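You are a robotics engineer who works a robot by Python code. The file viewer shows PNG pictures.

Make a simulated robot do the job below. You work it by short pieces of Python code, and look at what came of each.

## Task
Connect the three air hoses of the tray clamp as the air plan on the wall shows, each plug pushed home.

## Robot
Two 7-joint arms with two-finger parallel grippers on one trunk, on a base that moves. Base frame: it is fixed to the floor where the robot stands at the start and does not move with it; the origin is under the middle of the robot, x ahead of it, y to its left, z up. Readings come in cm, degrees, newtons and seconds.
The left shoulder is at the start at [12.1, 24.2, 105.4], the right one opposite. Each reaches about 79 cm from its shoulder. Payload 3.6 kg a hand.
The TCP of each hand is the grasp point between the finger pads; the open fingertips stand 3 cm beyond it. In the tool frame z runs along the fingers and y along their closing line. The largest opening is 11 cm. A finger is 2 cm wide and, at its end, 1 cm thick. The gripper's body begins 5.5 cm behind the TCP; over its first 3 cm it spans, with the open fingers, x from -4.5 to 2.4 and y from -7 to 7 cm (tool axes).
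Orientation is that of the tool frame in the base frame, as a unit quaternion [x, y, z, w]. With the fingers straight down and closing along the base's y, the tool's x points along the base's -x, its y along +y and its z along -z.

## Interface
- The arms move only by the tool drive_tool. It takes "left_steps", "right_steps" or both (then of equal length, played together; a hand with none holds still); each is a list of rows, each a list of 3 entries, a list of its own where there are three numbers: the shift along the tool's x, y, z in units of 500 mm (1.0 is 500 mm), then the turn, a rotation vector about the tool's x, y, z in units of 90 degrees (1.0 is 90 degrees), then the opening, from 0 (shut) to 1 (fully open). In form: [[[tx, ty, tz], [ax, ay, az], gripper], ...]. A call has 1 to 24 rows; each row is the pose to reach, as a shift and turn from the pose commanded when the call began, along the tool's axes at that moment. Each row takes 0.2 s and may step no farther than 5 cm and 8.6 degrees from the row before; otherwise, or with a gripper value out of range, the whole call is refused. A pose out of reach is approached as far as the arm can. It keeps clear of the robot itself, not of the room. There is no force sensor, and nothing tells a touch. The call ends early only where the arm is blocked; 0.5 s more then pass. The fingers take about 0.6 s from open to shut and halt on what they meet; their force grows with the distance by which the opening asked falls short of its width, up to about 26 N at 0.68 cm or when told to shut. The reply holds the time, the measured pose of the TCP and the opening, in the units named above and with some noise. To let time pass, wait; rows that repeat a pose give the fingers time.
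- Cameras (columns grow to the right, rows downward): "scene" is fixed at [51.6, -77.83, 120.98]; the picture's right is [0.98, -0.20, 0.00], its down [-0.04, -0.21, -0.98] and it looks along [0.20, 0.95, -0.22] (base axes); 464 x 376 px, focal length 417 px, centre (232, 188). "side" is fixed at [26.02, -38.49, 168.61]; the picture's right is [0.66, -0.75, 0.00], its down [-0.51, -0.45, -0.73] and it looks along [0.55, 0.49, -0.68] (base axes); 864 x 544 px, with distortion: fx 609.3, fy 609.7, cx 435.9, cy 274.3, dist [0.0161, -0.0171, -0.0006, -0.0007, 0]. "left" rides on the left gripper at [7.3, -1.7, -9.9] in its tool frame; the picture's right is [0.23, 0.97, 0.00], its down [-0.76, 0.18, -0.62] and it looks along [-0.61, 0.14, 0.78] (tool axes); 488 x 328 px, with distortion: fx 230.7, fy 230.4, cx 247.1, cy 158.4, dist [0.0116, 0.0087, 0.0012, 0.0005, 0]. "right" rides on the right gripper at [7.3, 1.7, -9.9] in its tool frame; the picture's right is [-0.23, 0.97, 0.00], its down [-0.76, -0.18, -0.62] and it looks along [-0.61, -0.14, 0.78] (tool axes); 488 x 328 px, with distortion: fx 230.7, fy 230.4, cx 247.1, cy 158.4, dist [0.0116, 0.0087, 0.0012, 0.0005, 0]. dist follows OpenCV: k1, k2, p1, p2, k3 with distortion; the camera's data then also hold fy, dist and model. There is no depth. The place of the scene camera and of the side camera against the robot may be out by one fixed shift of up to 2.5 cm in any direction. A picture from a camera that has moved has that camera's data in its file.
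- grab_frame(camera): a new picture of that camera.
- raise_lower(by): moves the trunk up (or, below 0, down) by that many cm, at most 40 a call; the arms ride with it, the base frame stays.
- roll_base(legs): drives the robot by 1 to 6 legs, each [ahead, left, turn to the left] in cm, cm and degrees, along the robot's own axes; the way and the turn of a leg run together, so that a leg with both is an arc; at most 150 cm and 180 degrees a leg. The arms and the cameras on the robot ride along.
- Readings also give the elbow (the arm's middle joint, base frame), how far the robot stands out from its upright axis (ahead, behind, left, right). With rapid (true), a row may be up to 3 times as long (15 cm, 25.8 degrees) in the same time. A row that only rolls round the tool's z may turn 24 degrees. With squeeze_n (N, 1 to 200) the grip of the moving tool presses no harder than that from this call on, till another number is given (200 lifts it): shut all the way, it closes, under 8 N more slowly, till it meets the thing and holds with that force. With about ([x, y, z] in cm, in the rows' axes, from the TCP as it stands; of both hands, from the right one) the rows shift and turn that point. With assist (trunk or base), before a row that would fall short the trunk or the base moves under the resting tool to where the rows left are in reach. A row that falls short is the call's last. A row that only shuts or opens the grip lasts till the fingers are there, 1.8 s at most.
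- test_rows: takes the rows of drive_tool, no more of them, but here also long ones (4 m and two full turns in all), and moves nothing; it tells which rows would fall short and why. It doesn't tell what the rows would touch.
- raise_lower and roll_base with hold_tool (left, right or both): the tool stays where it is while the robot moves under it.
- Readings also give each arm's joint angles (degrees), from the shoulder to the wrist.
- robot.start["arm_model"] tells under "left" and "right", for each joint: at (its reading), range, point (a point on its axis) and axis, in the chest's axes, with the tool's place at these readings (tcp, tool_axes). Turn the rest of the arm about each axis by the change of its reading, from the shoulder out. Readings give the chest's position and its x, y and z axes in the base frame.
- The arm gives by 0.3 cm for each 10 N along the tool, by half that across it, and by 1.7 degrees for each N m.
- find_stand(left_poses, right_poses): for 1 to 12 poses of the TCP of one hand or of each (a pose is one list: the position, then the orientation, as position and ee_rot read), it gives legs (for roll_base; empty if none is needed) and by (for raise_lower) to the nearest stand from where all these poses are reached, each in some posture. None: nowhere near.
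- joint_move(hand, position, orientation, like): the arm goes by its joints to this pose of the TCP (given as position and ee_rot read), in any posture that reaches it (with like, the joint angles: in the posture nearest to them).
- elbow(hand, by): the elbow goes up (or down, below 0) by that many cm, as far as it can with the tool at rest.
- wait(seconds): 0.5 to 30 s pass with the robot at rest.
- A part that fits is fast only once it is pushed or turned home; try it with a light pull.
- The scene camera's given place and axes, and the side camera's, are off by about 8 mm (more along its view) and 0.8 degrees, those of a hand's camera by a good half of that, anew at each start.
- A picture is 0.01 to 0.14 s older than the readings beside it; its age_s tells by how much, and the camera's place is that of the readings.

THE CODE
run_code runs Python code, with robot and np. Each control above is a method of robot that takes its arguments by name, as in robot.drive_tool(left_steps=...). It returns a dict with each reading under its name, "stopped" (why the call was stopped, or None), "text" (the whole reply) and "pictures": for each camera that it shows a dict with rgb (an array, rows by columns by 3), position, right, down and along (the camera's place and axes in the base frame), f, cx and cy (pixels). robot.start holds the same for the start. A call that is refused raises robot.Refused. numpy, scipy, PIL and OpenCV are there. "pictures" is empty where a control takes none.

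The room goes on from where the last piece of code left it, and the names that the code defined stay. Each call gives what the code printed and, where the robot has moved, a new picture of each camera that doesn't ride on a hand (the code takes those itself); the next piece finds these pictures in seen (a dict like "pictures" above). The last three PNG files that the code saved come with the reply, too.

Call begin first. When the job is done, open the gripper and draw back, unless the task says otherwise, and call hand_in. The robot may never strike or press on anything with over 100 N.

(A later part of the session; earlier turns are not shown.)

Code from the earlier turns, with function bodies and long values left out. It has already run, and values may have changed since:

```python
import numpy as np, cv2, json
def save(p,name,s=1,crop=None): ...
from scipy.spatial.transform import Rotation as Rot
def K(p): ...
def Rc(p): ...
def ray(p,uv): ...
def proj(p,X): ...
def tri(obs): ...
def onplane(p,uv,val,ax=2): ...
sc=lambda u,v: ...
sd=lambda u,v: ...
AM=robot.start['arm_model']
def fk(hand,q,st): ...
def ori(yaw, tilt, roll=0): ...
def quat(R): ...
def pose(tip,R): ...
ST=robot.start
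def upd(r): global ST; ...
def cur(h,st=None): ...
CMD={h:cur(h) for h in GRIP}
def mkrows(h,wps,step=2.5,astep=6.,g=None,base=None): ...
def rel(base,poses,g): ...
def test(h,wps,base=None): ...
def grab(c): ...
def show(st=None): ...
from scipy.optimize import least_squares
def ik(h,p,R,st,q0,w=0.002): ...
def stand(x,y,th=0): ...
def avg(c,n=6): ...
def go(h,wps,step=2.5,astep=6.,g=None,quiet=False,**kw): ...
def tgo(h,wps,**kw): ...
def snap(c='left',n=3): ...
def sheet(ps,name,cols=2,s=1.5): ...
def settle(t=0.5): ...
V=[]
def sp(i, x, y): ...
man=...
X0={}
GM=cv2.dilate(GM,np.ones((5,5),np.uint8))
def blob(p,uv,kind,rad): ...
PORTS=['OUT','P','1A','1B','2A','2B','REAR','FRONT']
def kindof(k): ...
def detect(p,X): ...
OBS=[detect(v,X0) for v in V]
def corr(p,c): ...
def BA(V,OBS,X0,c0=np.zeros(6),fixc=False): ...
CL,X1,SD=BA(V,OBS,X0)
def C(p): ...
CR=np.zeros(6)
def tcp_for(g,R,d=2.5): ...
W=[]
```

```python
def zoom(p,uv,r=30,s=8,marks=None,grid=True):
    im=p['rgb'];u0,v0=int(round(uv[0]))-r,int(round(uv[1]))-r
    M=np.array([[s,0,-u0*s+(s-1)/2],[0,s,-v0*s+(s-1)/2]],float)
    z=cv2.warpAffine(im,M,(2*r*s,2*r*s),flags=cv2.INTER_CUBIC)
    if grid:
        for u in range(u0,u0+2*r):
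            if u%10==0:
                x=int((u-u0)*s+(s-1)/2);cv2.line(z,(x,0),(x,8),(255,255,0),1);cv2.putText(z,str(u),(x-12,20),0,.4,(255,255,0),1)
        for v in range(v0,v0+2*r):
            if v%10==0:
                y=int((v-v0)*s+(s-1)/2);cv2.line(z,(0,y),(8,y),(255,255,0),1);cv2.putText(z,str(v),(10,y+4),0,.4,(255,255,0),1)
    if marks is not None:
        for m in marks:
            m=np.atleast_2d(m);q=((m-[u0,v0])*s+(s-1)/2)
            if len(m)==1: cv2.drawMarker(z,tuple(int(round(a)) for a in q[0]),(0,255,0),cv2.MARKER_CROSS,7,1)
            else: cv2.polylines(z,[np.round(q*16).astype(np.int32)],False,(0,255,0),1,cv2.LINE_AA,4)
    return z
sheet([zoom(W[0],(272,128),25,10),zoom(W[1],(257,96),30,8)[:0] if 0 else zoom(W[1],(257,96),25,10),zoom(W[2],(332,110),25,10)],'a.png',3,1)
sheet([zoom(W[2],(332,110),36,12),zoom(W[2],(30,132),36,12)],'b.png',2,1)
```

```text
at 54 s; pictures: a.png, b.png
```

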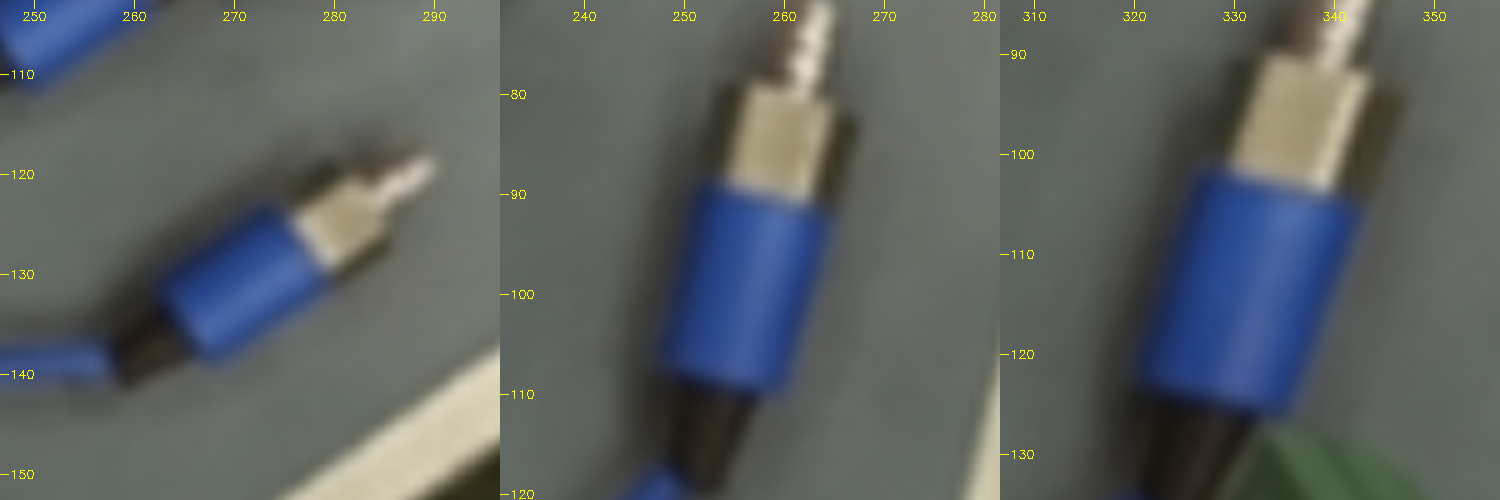

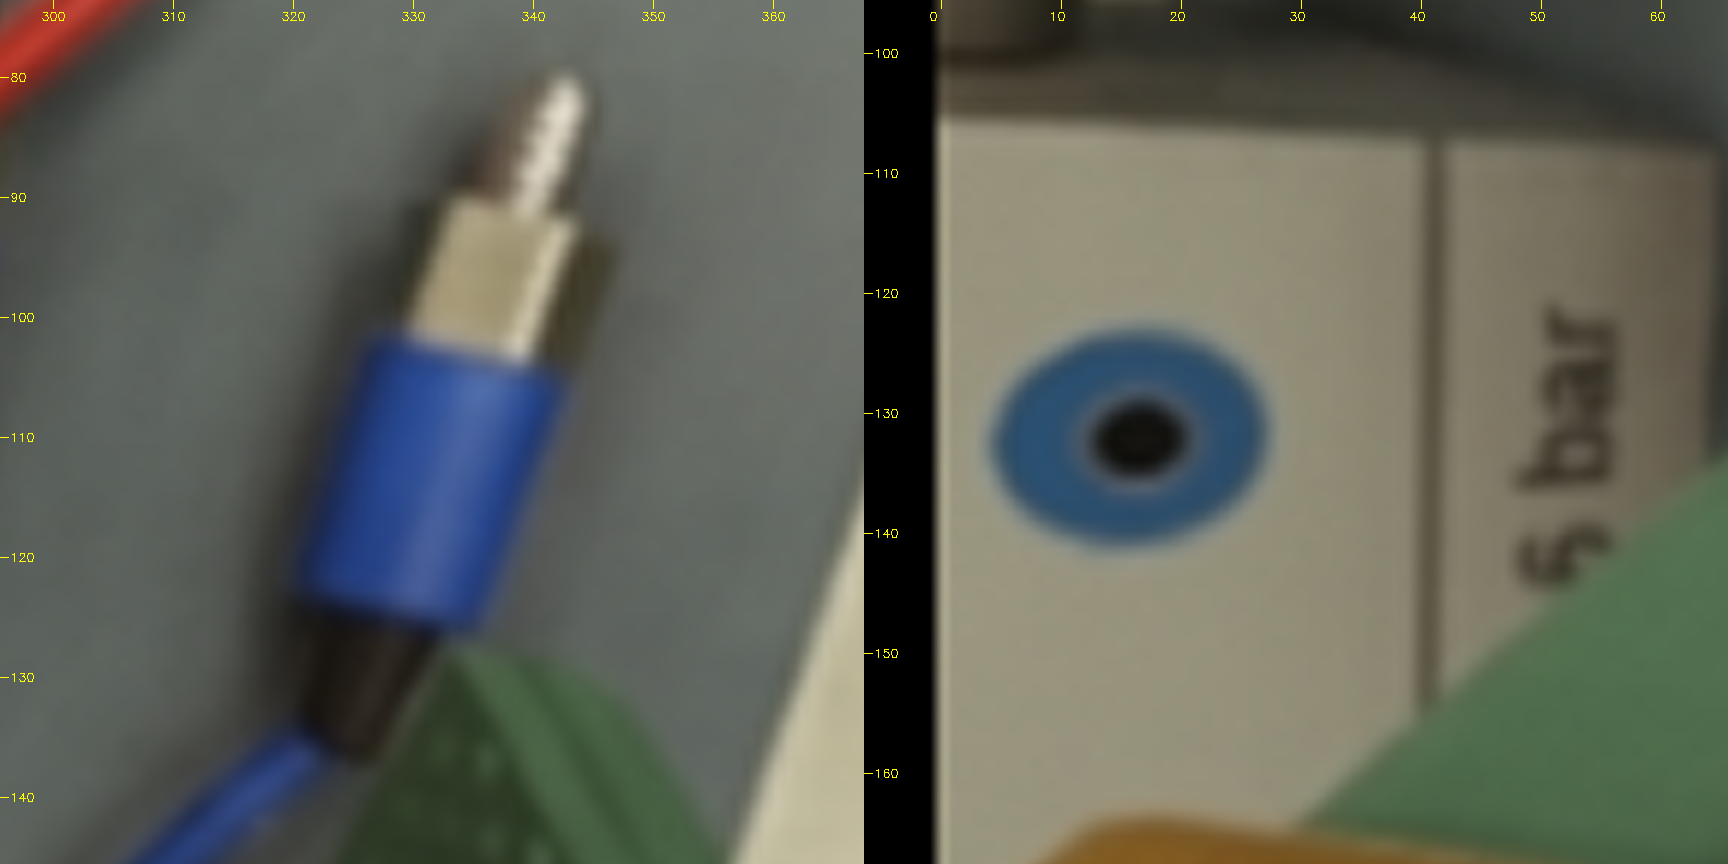

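```python
for k,o in {'boot':[(265,135),(253.8,109),(327.8,125)],'bh':[(276.7,127.3),(258.3,90),(334.7,103.3)],'hexf':[(283.3,123.2),(260.7,80.7),(338.4,92)],'tip':[(289.5,118.8),(262.8,70.5),(342,80)]}.items():
    print(k,*tri([(C(w),uv) for w,uv in zip(W,o)]))
from scipy.spatial import ConvexHull
from scipy.ndimage import map_coordinates,gaussian_filter
def axis(yaw,pit): 
    y,p=np.radians([yaw,pit]);return np.array([np.cos(y)*np.cos(p),np.sin(y)*np.cos(p),np.sin(p)])
def circ(c,a,r,n=32):
    u=np.cross(a,[0,0,1.]) if abs(a[2])<.95 else np.cross(a,[1.,0,0]);u/=np.linalg.norm(u);v=np.cross(a,u);t=np.linspace(0,2*np.pi,n,endpoint=False)
    return c+r*(np.outer(np.cos(t),u)+np.outer(np.sin(t),v))
def sil(p,c,a,s0,s1,r0,r1=None):
    P=proj(p,np.vstack([circ(c+a*s0,a,r0),circ(c+a*s1,a,r0 if r1 is None else r1)]));h=ConvexHull(P);return P[np.r_[h.vertices,h.vertices[0]]],h.equations
def chroma(p,col):
    im=p['rgb'].astype(float);R,G,B=im[...,0],im[...,1],im[...,2]
    return {'b':B-(R+G)/2,'r':R-(G+B)/2,'y':(R+G)/2-B}[col]
def fitplug(views,col,c0,yaw,pit=0,r=0.58,L=1.75,free=False,fixpit=False,verbose=True):
    # edges of the coloured sleeve, searched along the normals of the model outline
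    x=np.r_[c0,yaw,pit,r,L]
    for it in range(4):
        E=[]
        for p in views:
            ch=chroma(p,col);P,_=sil(p,x[:3],axis(x[3],x[4]),-x[6]/2,x[6]/2,x[5]);cen=P[:-1].mean(0)
            d=np.r_[0,np.cumsum(np.linalg.norm(np.diff(P,axis=0),axis=1))];t=np.arange(0,d[-1],1.0)
            Q=np.c_[np.interp(t,d,P[:,0]),np.interp(t,d,P[:,1])];T=np.roll(Q,-1,0)-np.roll(Q,1,0);N=np.c_[T[:,1],-T[:,0]];N/=np.linalg.norm(N,axis=1)[:,None]
            N*=np.sign(((Q-cen)*N).sum(1))[:,None];s=np.arange(-4,4.01,.25) if it<2 else np.arange(-2.5,2.51,.25);e=[]
            for q,n in zip(Q,N):
                pr=map_coordinates(ch,[q[1]+s*n[1],q[0]+s*n[0]],order=3 if 0 else 1,mode='nearest');g=-np.gradient(gaussian_filter(pr,2))
                i=np.argmax(g)
                if 0<i<len(s)-1 and pr.max()-pr.min()>25:
                    w=np.clip(g-0.5*g[i],0,None);e.append(q+n*(w*s).sum()/w.sum())
            E.append(np.array(e))
        def f(y):
            rr=[]
            for p,e in zip(views,E):
                if len(e)==0: continue
                _,eq=sil(p,y[:3],axis(y[3],y[4]),-y[6]/2,y[6]/2,y[5]);rr.append((e@eq[:,:2].T+eq[:,2]).max(1))
            k=1 if free else 300
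            return np.concatenate(rr+[[k*(y[5]-r),k*(y[6]-L),(30 if fixpit else .1)*(y[4]-pit)]])
        s=least_squares(f,x,loss='soft_l1',f_scale=.4,diff_step=None,x_scale=[.1,.1,.1,1,1,.1,.1]);x=s.x
    if verbose: print('plug',x,'rms',np.sqrt(np.mean(s.fun**2)).round(2))
    return x
x=fitplug([C(w) for w in W],'b',[59.8,-11,86.7],-92,free=True)
def outl(p,x):
    c,a=x[:3],axis(x[3],x[4]);L=x[6]/2
    return [sil(p,c,a,-L,L,x[5])[0],sil(p,c,a,L,L+.9,.62)[0],sil(p,c,a,L+.9,L+1.8,.28)[0]]
sheet([zoom(w,proj(C(w),x[:3]+.5*axis(x[3],x[4])),32,8,outl(C(w),x)) for w in W],'a.png',3,1)
```

```text
boot [ 60.15 -10.02  85.9 ] [0.1, 0.02, 0.09]
bh [ 60.   -11.83  85.7 ] [0.0, 0.05, 0.05]
hexf [ 59.98 -12.71  86.08] [0.01, 0.02, 0.03]
tip [ 59.95 -13.64  86.13] [0.01, 0.03, 0.02]
plug [ 60.07 -10.94  85.76 -94.05   4.17   0.64   1.78] rms 0.25
at 54 s; pictures: a.png
```

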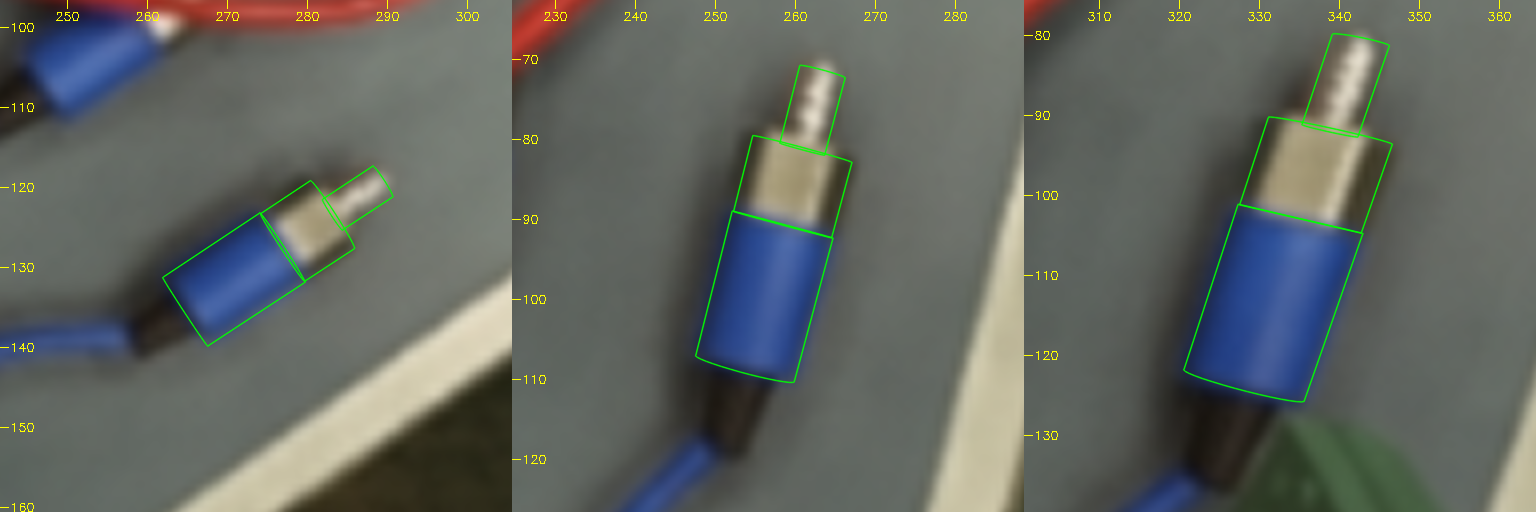

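```python
for p,y,t in [((66,-16,100),-92,5),((64,-6,98),-92,45),((74,-10,99),-60,20),((76,-14,100),-45,25),((70,-10,99),0,5),((74,-8,99),0,25),((76,-6,99),40,25),((74,-6,101),20,45),((70,6,101),0,20)]:
    try:
        tgo('left',(np.array(p,float),ori(y,t)));settle(1.0);W.append(snap())
    except RuntimeError as e: print(p,y,t,e)
sheet(W[3:],'a.png',3,1)
```

```text
left at [ 65.94 -16.18 100.1 ] dev [-0.06 -0.18  0.1 ] [-0.03 -0.25 -0.1 ] q [123.2, 25.4, -82.9, 114.7, -106.2, 111.4, -37.2] elb [63.41, 14.13, 114.73] w 10.98
left at [63.86 -6.08 98.11] dev [-0.14 -0.08  0.11] [ 0.17 -0.4  -0.03] q [91.6, 67.6, -60.9, 132.9, -84.3, 76.8, -51.2] elb [49.68, 31.32, 103.78] w 10.98
left at [ 73.99 -10.01  98.93] dev [-0.01 -0.01 -0.07] [0.06 0.15 0.03] q [112.5, 41.1, -76.8, 114.3, -114.7, 101.6, -17.0] elb [60.91, 21.67, 109.56] w 10.98
left at [ 76.03 -14.05 100.04] dev [ 0.03 -0.05  0.04] [-0.11  0.04 -0.07] q [112.4, 34.3, -75.9, 112.8, -123.2, 100.3, 3.4] elb [62.58, 18.44, 109.72] w 10.98
left at [69.97 -9.86 99.1 ] dev [-0.03  0.14  0.1 ] [ 0.   -0.27 -0.11] q [117.5, 32.8, -79.6, 115.5, -122.9, 124.5, 40.1] elb [62.87, 18.02, 112.04] w 10.98
left at [74.08 -7.95 99.18] dev [0.08 0.05 0.18] [ 0.02 -0.07 -0.11] q [118.2, 38.0, -82.5, 123.0, -137.9, 116.5, 44.7] elb [61.32, 20.01, 111.91] w 10.98
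left at [76.17 -6.08 99.03] dev [ 0.17 -0.08  0.03] [-0.01 -0.32 -0.02] q [126.1, 30.8, -92.3, 112.2, -140.4, 129.7, 71.4] elb [62.45, 16.81, 115.06] w 10.98
left at [ 73.98  -6.07 101.  ] dev [-0.02 -0.07  0.  ] [ 0.12  0.01 -0.13] q [134.3, 33.0, -99.8, 130.9, -151.4, 122.3, 71.8] elb [60.42, 17.65, 118.83] w 10.98
left at [ 69.82   5.78 100.99] dev [-0.18 -0.22 -0.01] [-0.11 -0.15 -0.02] q [133.0, 65.8, -92.0, 130.4, -121.2, 111.1, 28.3] elb [49.63, 30.61, 113.01] w 10.98
at 78 s; pictures: scene, side, a.png
```

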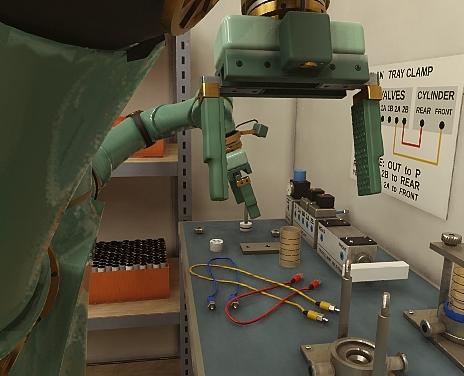

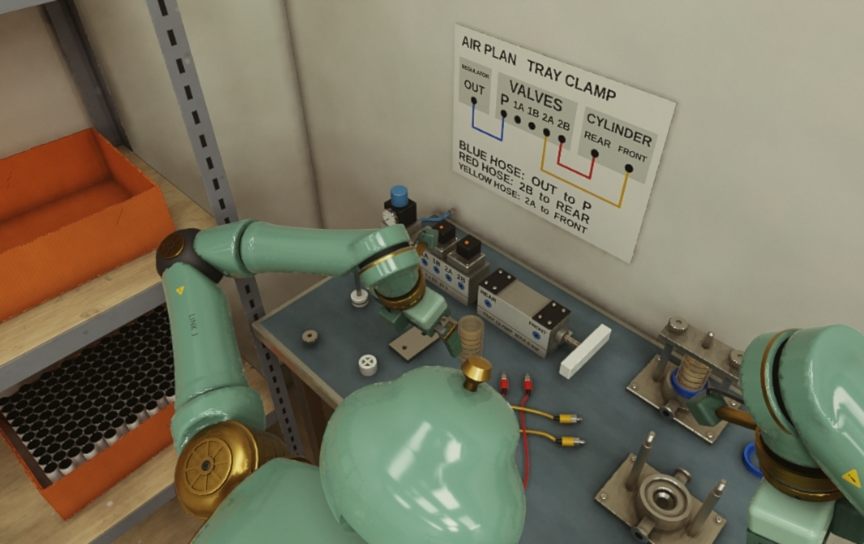

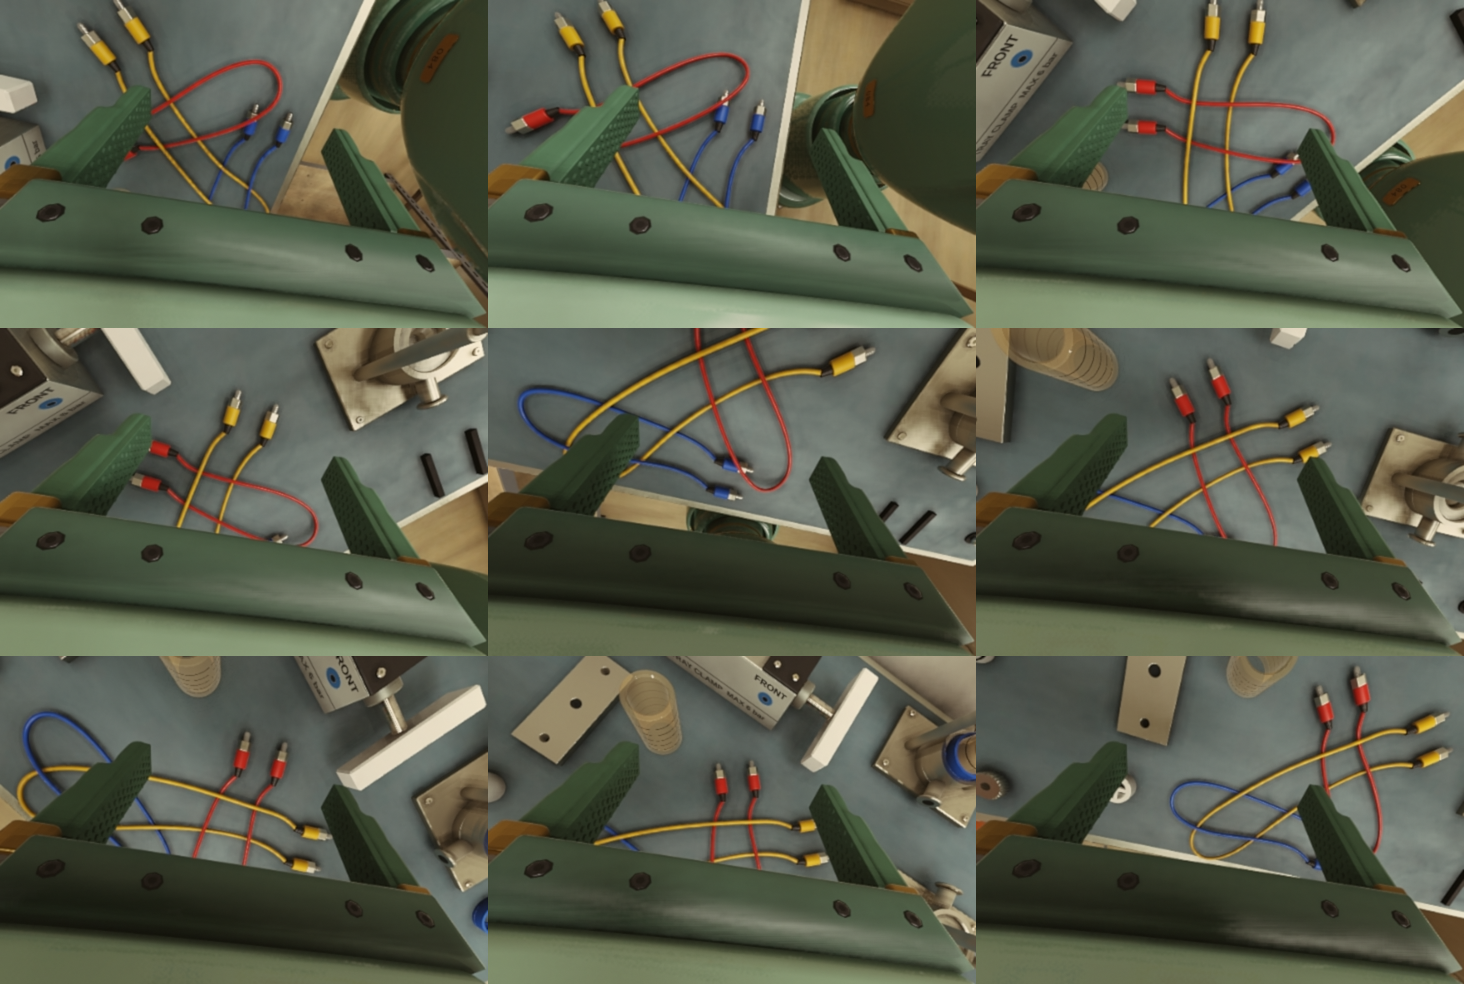

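```python
from scipy.ndimage import label,binary_opening,binary_dilation
def sleeve(p,X,col):
    uv=proj(p,X);z=(X-p['position'])@p['along'];s=p['f']/z
    H,Wd=p['rgb'].shape[:2]
    if not(s*1.3<uv[0]<Wd-s*1.3 and s*1.3<uv[1]<H-s*1.3): return None
    ch=chroma(p,col);yy,xx=np.mgrid[:H,:Wd];near=np.hypot(xx-uv[0],yy-uv[1])<2.0*s
    if p.get('cam')=='left' and GM[np.hypot(xx-uv[0],yy-uv[1])<1.2*s].mean()>.03: return None
    mx=np.percentile(ch[near],92);bg=np.percentile(ch[near],35)
    if mx-bg<30: return None
    m=(ch>(mx+bg)/2)&near;k=max(3,int(.6*s)|1);m=binary_opening(m,cv2.getStructuringElement(cv2.MORPH_ELLIPSE,(k,k)))
    l,n=label(m)
    if n==0: return None
    i=1+np.argmin([np.hypot(xx[l==j].mean()-uv[0],yy[l==j].mean()-uv[1]) for j in range(1,n+1)])
    m=binary_dilation(l==i,iterations=2);w=np.clip((ch-bg-.25*(mx-bg))/(.4*(mx-bg)),0,1)*m
    return np.array([(w*xx).sum(),(w*yy).sum()])/w.sum()
sh=np.array([-1.5,1.25,1.15])
PL0={'r1':np.array([79.88,-5.79,85.6])+sh,'r2':np.array([82.19,-8.97,85.64])+sh,'y1':np.array([80.75,-17.12,85.61])+sh,'y2':np.array([77.47,-19.71,85.69])+sh,'b1':np.array([60.07,-10.94,86.7])}
ALL=V+W
XA=dict(X0);XA.update(X1);XA['h2'][2]=87.05;XA['h3']=XA['h2']*2-XA['h1'];XA['OUT']=X0['OUT']+X1['P']-X0['P']
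def det_all(v):
    c=C(v);o=detect(c,{k:x for k,x in XA.items() if k not in PL0})
    for k in PL0:
        uv=sleeve(c,XA.get(k,PL0[k]),k[0])
        if uv is not None:o[k]=uv
    return o
XA.update(PL0)
OBS=[det_all(v) for v in ALL];print([len(o) for o in OBS])
CL,X2,SD=BA(ALL,OBS,XA,CL)
for k in X2: print(k,X2[k],SD[k],sum(k in o for o in OBS))
for v,o in zip(ALL,OBS):
    e=np.array([proj(corr(v,CL),X2[k])-o[k] for k in o if k in X2]);print(len(e),e.mean(0),e.std(0),v['tool'][0])
```

```text
[13, 17, 17, 15, 12, 11, 7, 9, 7, 6, 2, 1, 2, 3, 4, 5, 4, 2, 3, 5, 9, 6]
rms 0.6069605890776201 c [ 0.28  0.08  0.31 -0.4  -0.01 -0.04] sd [0.05 0.07 0.04 0.16 0.09 0.06]
FRONT [87.77 -4.19 90.55] [0.06 0.03 0.09] 6
REAR [88.38  6.82 90.43] [0.11 0.05 0.17] 3
2B [88.73 13.45 90.44] [0.11 0.06 0.15] 3
2A [88.85 16.62 90.5 ] [0.09 0.06 0.11] 3
1B [89.04 19.84 90.5 ] [0.09 0.07 0.12] 4
1A [89.17 23.02 90.57] [0.12 0.08 0.16] 2
P [89.35 26.22 90.57] [0.12 0.1  0.16] 2
led1 [91.97 21.23 98.47] [0.06 0.04 0.08] 4
led2 [91.74 14.86 98.37] [0.09 0.04 0.09] 4
h1 [82.44 12.42 86.99] [0.04 0.04 0.09] 8
h2 [77.65 12.79 87.06] [0.05 0.07 0.16] 4
h3 [72.86 13.23 86.96] [0.06 0.09 0.18] 3
nut [82.62 21.79 87.51] [0.06 0.06 0.17] 4
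s1 [93.27  8.03 94.39] [0.06 0.05 0.13] 7
s2 [93.16  6.06 94.41] [0.05 0.05 0.12] 7
s3 [89.33  8.24 94.13] [0.05 0.03 0.08] 7
s4 [89.22  6.24 94.14] [0.05 0.03 0.07] 8
s5 [92.71 -3.94 94.21] [0.05 0.06 0.09] 8
s6 [92.64 -6.02 94.15] [0.08 0.07 0.11] 6
s7 [88.71 -3.76 94.12] [0.04 0.04 0.07] 9
s8 [88.64 -5.78 94.1 ] [0.04 0.03 0.06] 10
r1 [78.07 -4.82 86.95] [0.04 0.03 0.12] 11
r2 [80.45 -7.91 87.03] [0.05 0.04 0.13] 11
y1 [ 79.25 -16.1   86.94] [0.04 0.04 0.09] 10
y2 [ 75.99 -18.59  86.97] [0.04 0.05 0.1 ] 9
b1 [ 60.28 -10.94  87.03] [0.05 0.05 0.1 ] 6
13 [-0.15 -0.48] [0.24 0.24] [ 75.93  -3.09 103.11]
17 [0.35 0.3 ] [0.44 0.58] [ 78.09   5.96 102.95]
16 [0.04 0.37] [0.2  0.37] [ 78.19  13.99 102.99]
15 [-0.11 -0.02] [0.2  0.56] [ 78.99  21.91 103.92]
12 [0.44 0.56] [0.43 0.3 ] [ 84.09  13.96 104.07]
11 [-0.31 -0.12] [0.46 0.2 ] [ 86.11   7.9  104.17]
7 [-0.52 -0.12] [0.4  0.36] [ 84.04   1.92 103.27]
9 [ 0.12 -0.23] [1.05 0.29] [ 82.01  -1.99 103.09]
7 [-0.21 -0.42] [0.24 0.22] [ 83.95   7.96 103.18]
6 [ 0.16 -0.48] [0.32 0.18] [ 80.04  -0.1  102.07]
2 [0.59 0.13] [0.04 0.06] [ 63.99  -8.09 101.94]
1 [-0.56 -0.68] [0. 0.] [61.83 -8.02 97.06]
2 [-0.18 -0.02] [0.48 0.36] [64.91 -8.14 95.04]
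3 [-1.92  0.13] [1.26 0.22] [ 65.91 -16.1  100.2 ]
4 [0.32 1.26] [0.22 0.68] [64.09 -5.99 98.06]
5 [0.27 0.17] [0.19 0.67] [ 73.98 -10.03  98.95]
4 [-0.1   0.14] [0.13 0.69] [ 76.08 -14.04 100.08]
2 [-0.6   0.22] [0.1  0.35] [69.93 -9.86 99.05]
3 [0.71 1.39] [0.16 0.34] [74.06 -7.95 99.18]
5 [-1.28  0.1 ] [0.83 0.21] [76.12 -6.03 98.89]
9 [ 0.12 -0.31] [0.25 0.2 ] [ 73.97  -6.08 101.01]
6 [-0.05  0.3 ] [0.56 0.43] [ 69.83   5.79 100.97]
at 78 s; pictures: none, as the robot has not moved
```

```python
M=[]
for v in ALL:
    p,R=v['tool'];M.append(np.r_[R.T@(v['position']-p),np.degrees(Rot.from_matrix(R.T@Rc(v)).as_rotvec())])
M=np.array(M);print(M.mean(0),M.std(0))
MT={'left':(M[:,:3].mean(0),Rot.from_rotvec(np.radians(M[:,3:].mean(0))).as_matrix())}
def axes(hand,q,st):
    m=AM[hand];R=np.eye(3);t=np.zeros(3);P=[];A=[]
    for i in range(7):
        a=np.array(m['axis'][i]);a=a/np.linalg.norm(a);p=np.array(m['point'][i])
        P.append(R@p+t);A.append(R@a)
        Ri=Rot.from_rotvec(a*np.radians(q[i]-m['at'][i])).as_matrix()
        t=t+R@(p-Ri@p);R=R@Ri
    Cc=np.array(st['chest axes']).T;c=np.array(st['chest position'])
    return np.array(P)@Cc.T+c,np.array(A)@Cc.T
for v in ALL: v['PA']=axes('left',v['q'],ST)
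print(np.array([fk('left',v['q'],ST)[0]-v['tool'][0] for v in ALL]).T)
def jcorr(v,dq):
    P,A=v['PA'];w=np.radians(dq)[:,None]*A;q=dict(v);pos=np.array(v['position'])
    q['position']=pos+np.cross(w,pos-P).sum(0);R=Rot.from_rotvec(w.sum(0)).as_matrix()@Rc(v);q['right'],q['down'],q['along']=R.T;return q
def BA2(V,OBS,X0,model,n,prior):
    ks=[k for k in X0 if sum(k in o for o in OBS)>=2]
    def f(x):
        X=dict(zip(ks,x[n:].reshape(-1,3)));r=[]
        for i,(v,o) in enumerate(zip(V,OBS)):
            kk=[k for k in o if k in X]
            if kk: r.append((np.atleast_2d(proj(model(v,x[:n],i),[X[k] for k in kk]))-np.array([o[k] for k in kk])).ravel())
        return np.concatenate(r+[0.3*x[:n]/prior])
    s=least_squares(f,np.r_[np.zeros(n),np.concatenate([X0[k] for k in ks])],loss='soft_l1',f_scale=0.4,max_nfev=25)
    print('rms',np.sqrt(np.mean(s.fun**2)),'cost',s.cost,s.x[:n][:20]);return s.x[:n],dict(zip(ks,s.x[n:].reshape(-1,3)))
_=BA2(ALL,OBS,X2,lambda v,x,i:corr(v,x),6,np.ones(6)*.5)
def mf(v,x,i):
    q=corr(v,x);q['f']=v['f']*(1+x[6]/100);q['fy']=v['fy']*(1+x[6]/100);q['cx']=v['cx']+x[7];q['cy']=v['cy']+x[8];return q
_=BA2(ALL,OBS,X2,mf,9,np.r_[np.ones(6)*.5,1,2,2])
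xj,Xj=BA2(ALL,OBS,X2,lambda v,x,i:corr(jcorr(v,x[6:13]),x),13,np.ones(13)*.5)
dqs=[np.sign(np.array(v['q'])-np.array(ALL[max(i-1,0)]['q'])) for i,v in enumerate(ALL)]
xb,Xb=BA2(ALL,OBS,X2,lambda v,x,i:corr(jcorr(v,x[6:13]*dqs[i]),x),13,np.ones(13)*.5)
```

```text
[  7.32  -1.69  -9.9  -32.5  -25.78  73.76] [0.08 0.07 0.08 0.1  0.08 0.1 ]
[[-0.1  -0.16 -0.23 -0.08 -0.26 -0.43 -0.25 -0.11 -0.06  0.06 -0.03  0.04  0.12  0.11  0.05  0.09 -0.03  0.03  0.03 -0.13  0.07  0.1 ]
 [-0.09 -0.18 -0.12 -0.21 -0.01 -0.02 -0.13 -0.09 -0.14 -0.09 -0.02 -0.1   0.01 -0.07 -0.09 -0.14 -0.12 -0.19 -0.21 -0.06 -0.11 -0.1 ]
 [ 0.58  0.81  0.7   0.82  1.27  1.18  1.28  0.6   0.45  0.03  0.37  0.26 -0.    0.02  0.05  0.   -0.06 -0.05 -0.18  0.84  0.03  0.05]]
rms 0.6069606140341647 cost 29.463804836386714 [ 0.28  0.08  0.31 -0.4  -0.01 -0.04]
rms 0.5736826322713965 cost 27.97191664750573 [ 0.12  0.01  0.41 -0.4  -0.13 -0.06 -0.37 -2.16 -0.58]
rms 0.5306757150824276 cost 25.114533664027277 [ 0.28 -0.    0.37 -0.55 -0.18 -0.1  -0.01  0.5  -0.42 -0.07 -0.01 -0.03  0.14]
rms 0.5886244861194914 cost 27.70752829165467 [ 0.28  0.06  0.35 -0.41 -0.05 -0.09  0.01 -0.03 -0.01 -0.03  0.01 -0.02 -0.01]
at 78 s; pictures: none, as the robot has not moved
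```

```python
np.set_printoptions(precision=3)
g0=None
for i in range(10):
    r=settle(0.5 if i<5 else 2);a=grab('left');p,R=cur('left')
    g=cv2.cvtColor(a['rgb'],cv2.COLOR_RGB2GRAY).astype(np.float32)[0:128,150:380]
    if g0 is None:g0=g
    print(r['t'],p,r['left_ee_rot'],a['position'],a['along']*100,R.T@(a['position']-p),np.round(cv2.phaseCorrelate(g0,g)[0],2),r['chest position'])
print(M.round(2))
np.set_printoptions(precision=2)
```

```text
78.8 [ 69.83   5.78 100.97] [0.984, 0.002, 0.176, 0.0] [ 73.33   7.6  112.82] [-30.06 -14.35 -94.29] [ 7.398 -1.798 -9.901] [0. 0.] [34.07, -21.05, 106.44]
79.3 [ 69.83   5.78 100.97] [0.984, 0.002, 0.176, 0.0] [ 73.33   7.6  112.82] [-30.07 -14.36 -94.28] [ 7.398 -1.798 -9.901] [ 0.05 -0.  ] [34.07, -21.06, 106.44]
79.8 [ 69.83   5.78 100.97] [0.984, 0.002, 0.176, 0.0] [ 73.33   7.6  112.82] [-30.07 -14.36 -94.28] [ 7.398 -1.798 -9.901] [0.05 0.03] [34.07, -21.06, 106.44]
80.3 [ 69.83   5.79 100.97] [0.984, 0.002, 0.176, 0.0] [ 73.33   7.6  112.82] [-30.06 -14.36 -94.29] [ 7.398 -1.788 -9.901] [0.04 0.02] [34.07, -21.06, 106.44]
80.8 [ 69.83   5.79 100.97] [0.984, 0.002, 0.176, 0.0] [ 73.33   7.6  112.82] [-30.06 -14.36 -94.29] [ 7.398 -1.788 -9.901] [0.04 0.01] [34.07, -21.06, 106.44]
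82.8 [ 69.83   5.78 100.97] [0.984, 0.002, 0.176, 0.0] [ 73.33   7.6  112.82] [-30.07 -14.36 -94.28] [ 7.398 -1.798 -9.901] [0.04 0.01] [34.07, -21.06, 106.44]
84.8 [ 69.83   5.79 100.97] [0.984, 0.002, 0.176, 0.0] [ 73.33   7.6  112.82] [-30.07 -14.36 -94.28] [ 7.398 -1.788 -9.901] [0.06 0.  ] [34.07, -21.06, 106.44]
86.8 [ 69.83   5.78 100.97] [0.984, 0.002, 0.176, 0.0] [ 73.33   7.6  112.82] [-30.06 -14.36 -94.29] [ 7.398 -1.798 -9.901] [ 0.02 -0.  ] [34.07, -21.06, 106.44]
88.8 [ 69.83   5.78 100.97] [0.984, 0.002, 0.176, 0.0] [ 73.33   7.6  112.82] [-30.07 -14.36 -94.28] [ 7.398 -1.798 -9.901] [ 0.04 -0.  ] [34.07, -21.06, 106.44]
90.8 [ 69.83   5.79 100.97] [0.984, 0.002, 0.176, 0.0] [ 73.33   7.6  112.82] [-30.06 -14.36 -94.29] [ 7.398 -1.788 -9.901] [0.02 0.03] [34.07, -21.06, 106.44]
[[  7.26  -1.73  -9.88 -32.55 -25.78  73.74]
 [  7.32  -1.72  -9.91 -32.49 -25.62  73.86]
 [  7.34  -1.68 -10.   -32.34 -25.87  73.89]
 [  7.43  -1.6   -9.96 -32.38 -25.87  73.55]
 [  7.41  -1.8   -9.85 -32.43 -25.9   73.63]
 [  7.11  -1.63  -9.93 -32.39 -25.76  73.68]
 [  7.29  -1.7   -9.78 -32.52 -25.64  73.78]
 [  7.27  -1.58  -9.87 -32.31 -25.82  73.66]
 [  7.22  -1.66  -9.87 -32.5  -25.73  73.68]
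 [  7.27  -1.8   -9.91 -32.65 -25.74  73.66]
 [  7.26  -1.76  -9.88 -32.57 -25.77  73.82]
 [  7.36  -1.71  -9.99 -32.48 -25.71  73.69]
 [  7.26  -1.76 -10.04 -32.57 -25.71  73.87]
 [  7.37  -1.67  -9.83 -32.5  -25.81  73.78]
 [  7.47  -1.66  -9.9  -32.4  -25.83  73.71]
 [  7.43  -1.72  -9.85 -32.52 -25.86  73.84]
 [  7.28  -1.62  -9.84 -32.45 -25.72  73.74]
 [  7.27  -1.55  -9.87 -32.54 -25.83  73.83]
 [  7.26  -1.73  -9.7  -32.61 -25.7   73.91]
 [  7.37  -1.7  -10.04 -32.62 -25.91  73.76]
 [  7.3   -1.71  -9.98 -32.51 -25.75  73.77]
 [  7.4   -1.79  -9.9  -32.69 -25.9   73.91]]
at 91 s; pictures: scene, side
```

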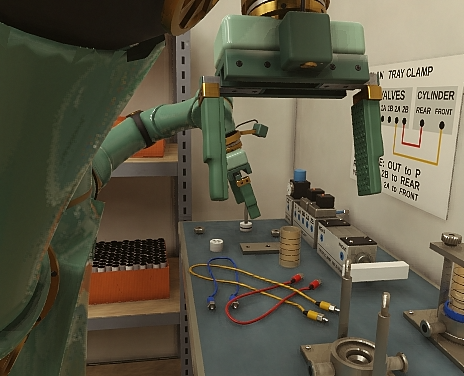

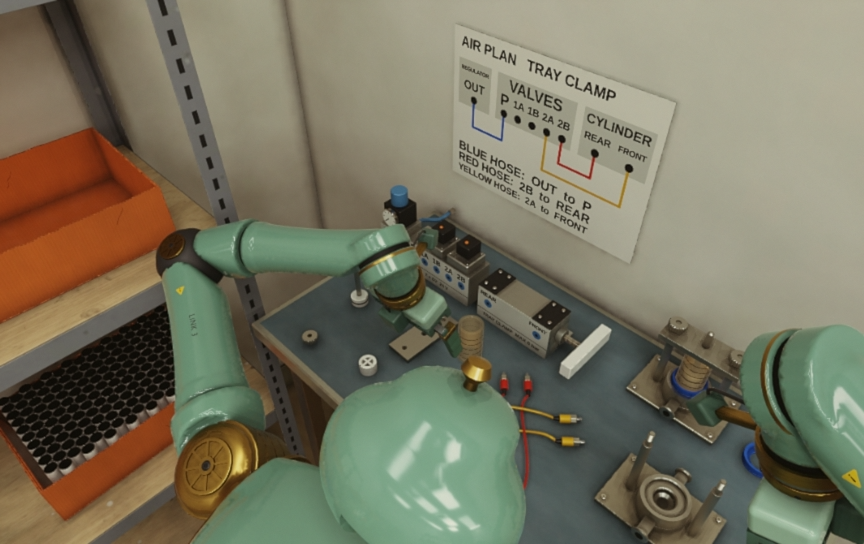

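```python
cm=[((76,-3,103),0,55),((78,6,103),0,60),((78,14,103),0,60),((79,22,104),10,60),((84,14,104),0,40),((86,8,104),-35,30),((84,2,103),-80,20),((82,-2,103),-40,30),((84,8,103),35,35),((80,0,102),50,25),((64,-8,102),-50,25),((62,-8,97),-92,25),((65,-8,95),-92,25,20),((66,-16,100),-92,5),((64,-6,98),-92,45),((74,-10,99),-60,20),((76,-14,100),-45,25),((70,-10,99),0,5),((74,-8,99),0,25),((76,-6,99),40,25),((74,-6,101),20,45),((70,6,101),0,20)]
for v,c in zip(ALL,cm): v['cmd']=(np.array(c[0],float),ori(*c[1:]))
def campose(v,T):
    t,Rm=MT[v['cam']];q=dict(v);q['position']=T[0]+T[1]@t;q['right'],q['down'],q['along']=(T[1]@Rm).T;return q
def tool_from_cam(v):
    t,Rm=MT[v['cam']];R=Rc(v)@Rm.T;return v['position']-R@t,R
def mix(Ts,w):
    w=np.array(w,float)/sum(w);return sum(a*T[0] for a,T in zip(w,Ts)),Rot.from_matrix([T[1] for T in Ts]).mean(w).as_matrix()
for w in [(1,0,0),(0,1,0),(0,0,1),(0,1,1),(1,1,1),(2,1,1)]:
    VV=[campose(v,mix([v['cmd'],v['tool'],tool_from_cam(v)],w)) for v in ALL]
    print(w);x_,X_=BA2(VV,OBS,X2,lambda v,x,i:corr(v,x),6,np.ones(6)*.5)
    print([X_[k] for k in ['FRONT','REAR','2B','P','b1']])
```

```text
(1, 0, 0)
rms 0.7154514949632457 cost 38.79553524207881 [ 0.3  -0.02  0.29 -0.62 -0.11 -0.1 ]
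[array([87.7 , -4.1 , 90.57]), array([88.16,  6.93, 90.62]), array([88.49, 13.5 , 90.64]), array([89.16, 26.32, 90.67]), array([ 60.35, -10.85,  86.96])]
(0, 1, 0)
rms 0.6497927325519793 cost 35.38396554543172 [ 0.27 -0.12  0.41 -0.81 -0.08 -0.28]
[array([87.69, -4.12, 90.48]), array([88.34,  6.84, 90.37]), array([88.65, 13.44, 90.41]), array([89.3 , 26.31, 90.32]), array([ 60.33, -10.86,  86.9 ])]
(0, 0, 1)
rms 0.6069606398851781 cost 29.463804836387094 [ 0.28  0.08  0.31 -0.4  -0.01 -0.04]
[array([87.77, -4.19, 90.55]), array([88.38,  6.82, 90.43]), array([88.73, 13.45, 90.44]), array([89.35, 26.22, 90.57]), array([ 60.28, -10.94,  87.03])]
(0, 1, 1)
rms 0.5285890085688638 cost 24.72319318875399 [ 0.27 -0.04  0.37 -0.67 -0.04 -0.15]
[array([87.71, -4.16, 90.52]), array([88.37,  6.83, 90.38]), array([88.7 , 13.44, 90.4 ]), array([89.33, 26.26, 90.43]), array([ 60.31, -10.89,  86.96])]
(1, 1, 1)
rms 0.5021827413784581 cost 22.540733128448323 [ 0.28 -0.05  0.34 -0.66 -0.07 -0.15]
[array([87.71, -4.14, 90.54]), array([88.31,  6.87, 90.46]), array([88.63, 13.47, 90.48]), array([89.28, 26.29, 90.51]), array([ 60.32, -10.88,  86.93])]
(2, 1, 1)
rms 0.5262352321303653 cost 24.359668801625848 [ 0.28 -0.05  0.33 -0.66 -0.09 -0.15]
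[array([87.71, -4.13, 90.55]), array([88.27,  6.89, 90.5 ]), array([88.59, 13.48, 90.52]), array([89.25, 26.3 , 90.55]), array([ 60.33, -10.88,  86.93])]
at 91 s; pictures: none, as the robot has not moved
```

```python
def best(v): return mix([v['cmd'],v['tool'],tool_from_cam(v)],(1,1,1)) if 'cmd' in v and np.linalg.norm(v['cmd'][0]-v['tool'][0])<.4 else mix([v['tool'],tool_from_cam(v)],(1,1))
VV=[campose(v,best(v)) for v in ALL];n=len(VV)
xf,XF=BA2(VV,OBS,X2,lambda v,x,i:corr(corr(v,x[6+6*i:12+6*i]),x[:6]),6+6*n,np.r_[np.ones(6)*.5,np.tile([.045,.045,.045,.08,.08,.08],n)])
CL=xf[:6].copy()
for k in XF: print(k,XF[k])
def C(p):
    if p.get('cam')=='left': return corr(campose(p,best(p)),CL)
    if p.get('cam')=='right': return corr(campose(p,best(p)),CR)
    return p
def snap(c='left',n=2):
    ps=[grab(c) for i in range(n)];p=dict(ps[-1]);p['rgb']=np.mean([q['rgb'].astype(float) for q in ps],0).round().astype(np.uint8)
    if c in('left','right'): p['tool']=cur(c);p['q']=ST[c+'_joint angles'];p['cmd']=CMD[c]
    p['cam']=c;p['left']=(cur('left'),CMD['left'])
    return p
Mi=np.diag([1,-1,1.]);MT['right']=(Mi@MT['left'][0],Mi@MT['left'][1]@np.diag([-1,1,1.]))
print(MT)
def obs_pose(camp,target,up=24):
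    # right hand, camera below the fingers, target seen 'up' degrees above the tool axis
    d=np.array(target,float)-camp;hd=np.degrees(np.arctan2(d[1],d[0]));el=np.degrees(np.arcsin(d[2]/np.linalg.norm(d)))
    R=ori(hd+180,-(90+el-up));return np.array(camp,float)-R@MT['right'][0],R
for cp,tg_ in [((74,-4,101),(89,33,90.5)),((74,-10,100),(88,15,90.5)),((72,-24,102),(88,-4,90.5)),((66,-32,106),(66,-8,94))]:
    p,R=obs_pose(np.array(cp,float),tg_)
    for q0 in ([110,40,-80,80,-100,90,130],[110,40,-80,80,-100,90,-160],[100,40,-80,80,100,-90,0]):
        q,e,P=ik('right',p,R,ST,np.array(q0));print(cp,p,q.round(0),round(e,2),P[3])
```

```text
rms 0.24660826264557442 cost 9.509385920943519 [ 0.22 -0.03  0.38 -0.67 -0.01 -0.21 -0.02 -0.03  0.    0.02  0.01 -0.02  0.03  0.   -0.02 -0.02  0.06 -0.02 -0.01  0.  ]
FRONT [87.69 -4.09 90.49]
REAR [88.28  6.89 90.43]
2B [88.6  13.48 90.44]
2A [88.77 16.68 90.44]
1B [88.93 19.87 90.43]
1A [89.12 23.09 90.38]
P [89.27 26.28 90.4 ]
led1 [92.03 21.32 98.23]
led2 [91.72 14.92 98.2 ]
h1 [82.4  12.48 86.89]
h2 [77.62 12.87 86.91]
h3 [72.84 13.27 86.87]
nut [82.56 21.82 87.44]
s1 [93.29  8.13 94.24]
s2 [93.19  6.14 94.24]
s3 [89.35  8.32 94.02]
s4 [89.24  6.32 94.02]
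s5 [92.72 -3.84 94.11]
s6 [92.59 -5.83 94.14]
s7 [88.73 -3.66 94.04]
s8 [88.63 -5.68 94.03]
r1 [78.03 -4.74 86.89]
r2 [80.42 -7.83 86.86]
y1 [ 79.21 -15.99  86.85]
y2 [ 75.98 -18.49  86.87]
b1 [ 60.36 -10.85  86.97]
{'left': (array([ 7.32, -1.69, -9.9 ]), array([[ 0.23, -0.76, -0.61],
       [ 0.97,  0.18,  0.14],
       [-0.  , -0.62,  0.78]])), 'right': (array([ 7.32,  1.69, -9.9 ]), array([[-0.23, -0.76, -0.61],
       [ 0.97, -0.18, -0.14],
       [ 0.  , -0.62,  0.78]]))}
(74, -4, 101) [ 80.19   6.76 100.51] [ 134.  -19. -118.   61.  -53.   27.  172.] 0.01 [ 61.82 -32.29 118.16]
(74, -4, 101) [ 80.19   6.76 100.51] [ 124.  -15. -103.   64.  -90.   37. -172.] 0.7 [ 64.12 -34.26 114.47]
(74, -4, 101) [ 80.19   6.76 100.51] [104. -17. -73.  61.  89. -63.  27.] 0.0 [ 65.1  -33.51 105.87]
(74, -10, 100) [81.46 -0.14 98.74] [  93.   -9.  -61.   76. -148.   82.  172.] 0.0 [ 65.9  -37.6  100.26]
(74, -10, 100) [81.46 -0.14 98.74] [ 110.   -4.  -85.   76. -122.   60. -171.] 0.0 [ 66.85 -40.12 108.46]
(74, -10, 100) [81.46 -0.14 98.74] [102.  -5. -74.  76.  85. -70.  41.] 0.0 [ 66.79 -39.37 104.54]
(72, -24, 102) [ 80.85 -15.65  99.5 ] [  89.   12.  -55.  101. -154.  103.  172.] 0.0 [ 66.2  -49.2   98.41]
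(72, -24, 102) [ 80.85 -15.65  99.5 ] [ 113.   21.  -84.  101. -125.   72. -165.] 0.0 [ 66.02 -53.4  109.91]
(72, -24, 102) [ 80.85 -15.65  99.5 ] [106.  19. -75. 101.  94. -81.  56.] 0.0 [ 66.44 -52.78 106.38]
(66, -32, 106) [ 67.69 -20.06 103.  ] [ 109.   32.  -70.  117. -100.   81.  155.] 0.0 [ 63.98 -59.23 108.19]
(66, -32, 106) [ 67.69 -20.06 103.  ] [ 144.   33. -109.  129.  -90.   37. -172.] 4.87 [ 58.5  -59.57 122.39]
(66, -32, 106) [ 67.69 -20.06 103.  ] [110.  32. -71. 117. 127. -80.  21.] 0.0 [ 63.87 -59.36 108.66]
at 91 s; pictures: none, as the robot has not moved
```

```python
XP={k:XF[k].copy() for k in PORTS if k in XF}
PY=np.degrees(np.arctan2(-(XF['P'][0]-XF['FRONT'][0]),XF['P'][1]-XF['FRONT'][1]));print('port heading',PY)
AX=axis(PY,0);LAT=axis(PY+90,0)
XP['OUT']=XP['P']+6.6*LAT
for k in XP: XP[k][2]=90.43
p,R=obs_pose(np.array([66,-44,119.]),(72,-8,100))
q,e,P=ik('right',p,R,ST,np.array([115,35,-71,110,110,-85,30]));print(p,q,e,P[3])
r=upd(robot.joint_move(hand='right',position=[float(a) for a in p],orientation=quat(R),like=[float(a) for a in q]));show()
CMD['right']=(p,R)
a=snap('right');save(a,'a.png',2)
```

```text
port heading -2.9939692858499716
[ 69.63 -32.55 115.81] [ 123.85   46.55  -63.49  107.55  153.71 -101.04   24.16] 0.0008563218685288681 [ 57.97 -65.99 114.27]
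stopped None
t 96.5
left_position [69.85, 5.82, 100.96]
left_ee_rot [0.984, 0.002, 0.176, 0.0]
left_grip_width 10.98
left_joint angles [130.4, 65.8, -90.6, 130.5, -122.6, 111.4, 28.4]
left_elbow [49.44, 30.3, 112.69]
right_position [69.5, -32.57, 115.88]
right_ee_rot [-0.609, 0.721, 0.215, 0.252]
right_grip_width 10.99
right_joint angles [122.7, 47.0, -63.6, 108.0, 153.0, -100.3, 23.5]
right_elbow [57.68, -66.14, 114.66]
trunk travel left (down, up) [-17.8, 58.5]
robot x, y, heading [24.06, -21.12, 0.1]
stands out [52.7, 28.8, 57.7, 52.7]
chest position [33.81, -20.97, 106.95]
chest axes [[0.9622, 0.0042, -0.2722], [-0.0043, 1.0, 0.0], [0.2722, 0.0012, 0.9622]]
at 96 s; pictures: scene, side, a.png
```

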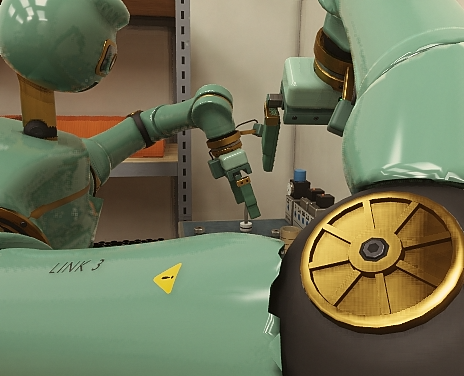

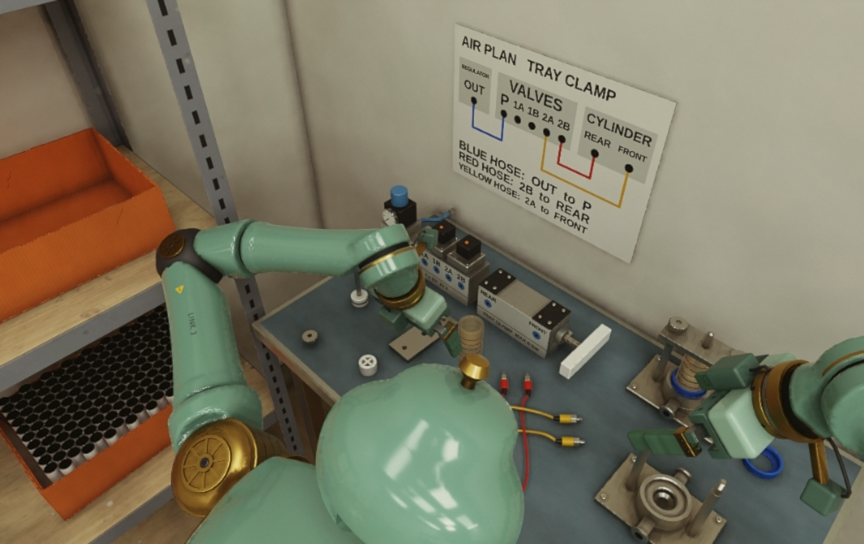

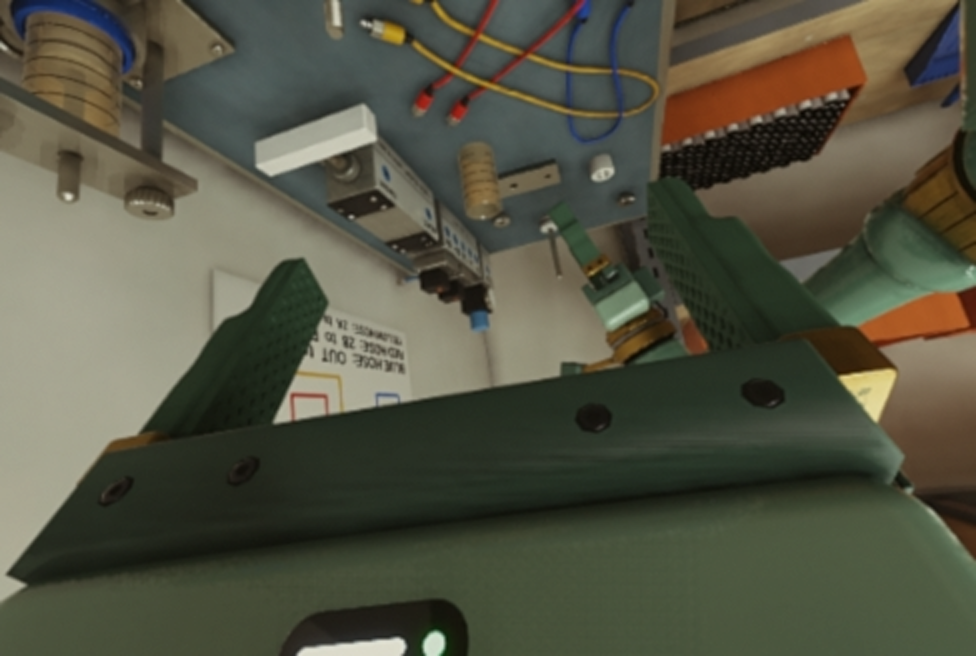

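```python
tgo('left',(np.array([78,22,108.]),ori(0,20)))
U=[]
PARK=obs_pose(np.array([65,-42,112.]),(72,-6,90))
for cp,tg_ in [((66,-32,110),(80,-4,90)),((70,-22,105),(88,-2,90.5)),((72,-14,103),(88,10,90.5)),((74,-6,103),(88,24,90.5)),((70,-6,104),(88,6,90.5))]:
    tgo('right',obs_pose(np.array(cp,float),tg_));settle();U.append(snap('right'))
sheet([u['rgb'][::-1,::-1] for u in U],'a.png',2,1.5)
```

```text
left at [ 78.12  22.06 107.92] dev [ 0.12  0.06 -0.08] [-0.23 -0.04 -0.04] q [137.2, 69.4, -94.3, 94.4, -125.2, 118.3, -14.9] elb [47.25, 31.45, 113.51] w 10.98
right at [ 72.69 -22.55 105.74] dev [ 0.01 -0.13 -0.03] [ 0.23  0.1  -0.11] q [119.0, 32.2, -76.0, 113.0, 122.3, -86.7, 47.0] elb [62.77, -59.14, 113.6] w 10.99
right at [ 79.06 -14.42 101.76] dev [-0.12 -0.09  0.12] [-0.19 -0.11  0.17] q [116.1, 16.5, -83.1, 99.9, 101.1, -80.5, 62.7] elb [65.83, -50.99, 112.06] w 10.99
right at [ 79.99  -4.78 100.72] dev [-0.12  0.1   0.06] [-0.36  0.13 -0.09] q [111.1, 2.2, -81.0, 85.0, 94.3, -73.3, 51.4] elb [66.92, -43.42, 109.82] w 10.99
right at [ 80.5    4.36 101.35] dev [-0.19  0.04  0.11] [-0.12  0.07 -0.11] q [108.7, -14.3, -76.4, 61.6, 95.8, -68.5, 31.7] elb [64.69, -34.76, 108.66] w 10.99
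right at [80.57 -1.01 99.98] dev [-0.02 -0.04  0.09] [-0.28 -0.08  0.25] q [117.8, -13.6, -87.6, 67.1, 99.8, -85.2, 75.7] elb [64.9, -34.65, 113.19] w 10.99
at 108 s; pictures: scene, side, a.png
```

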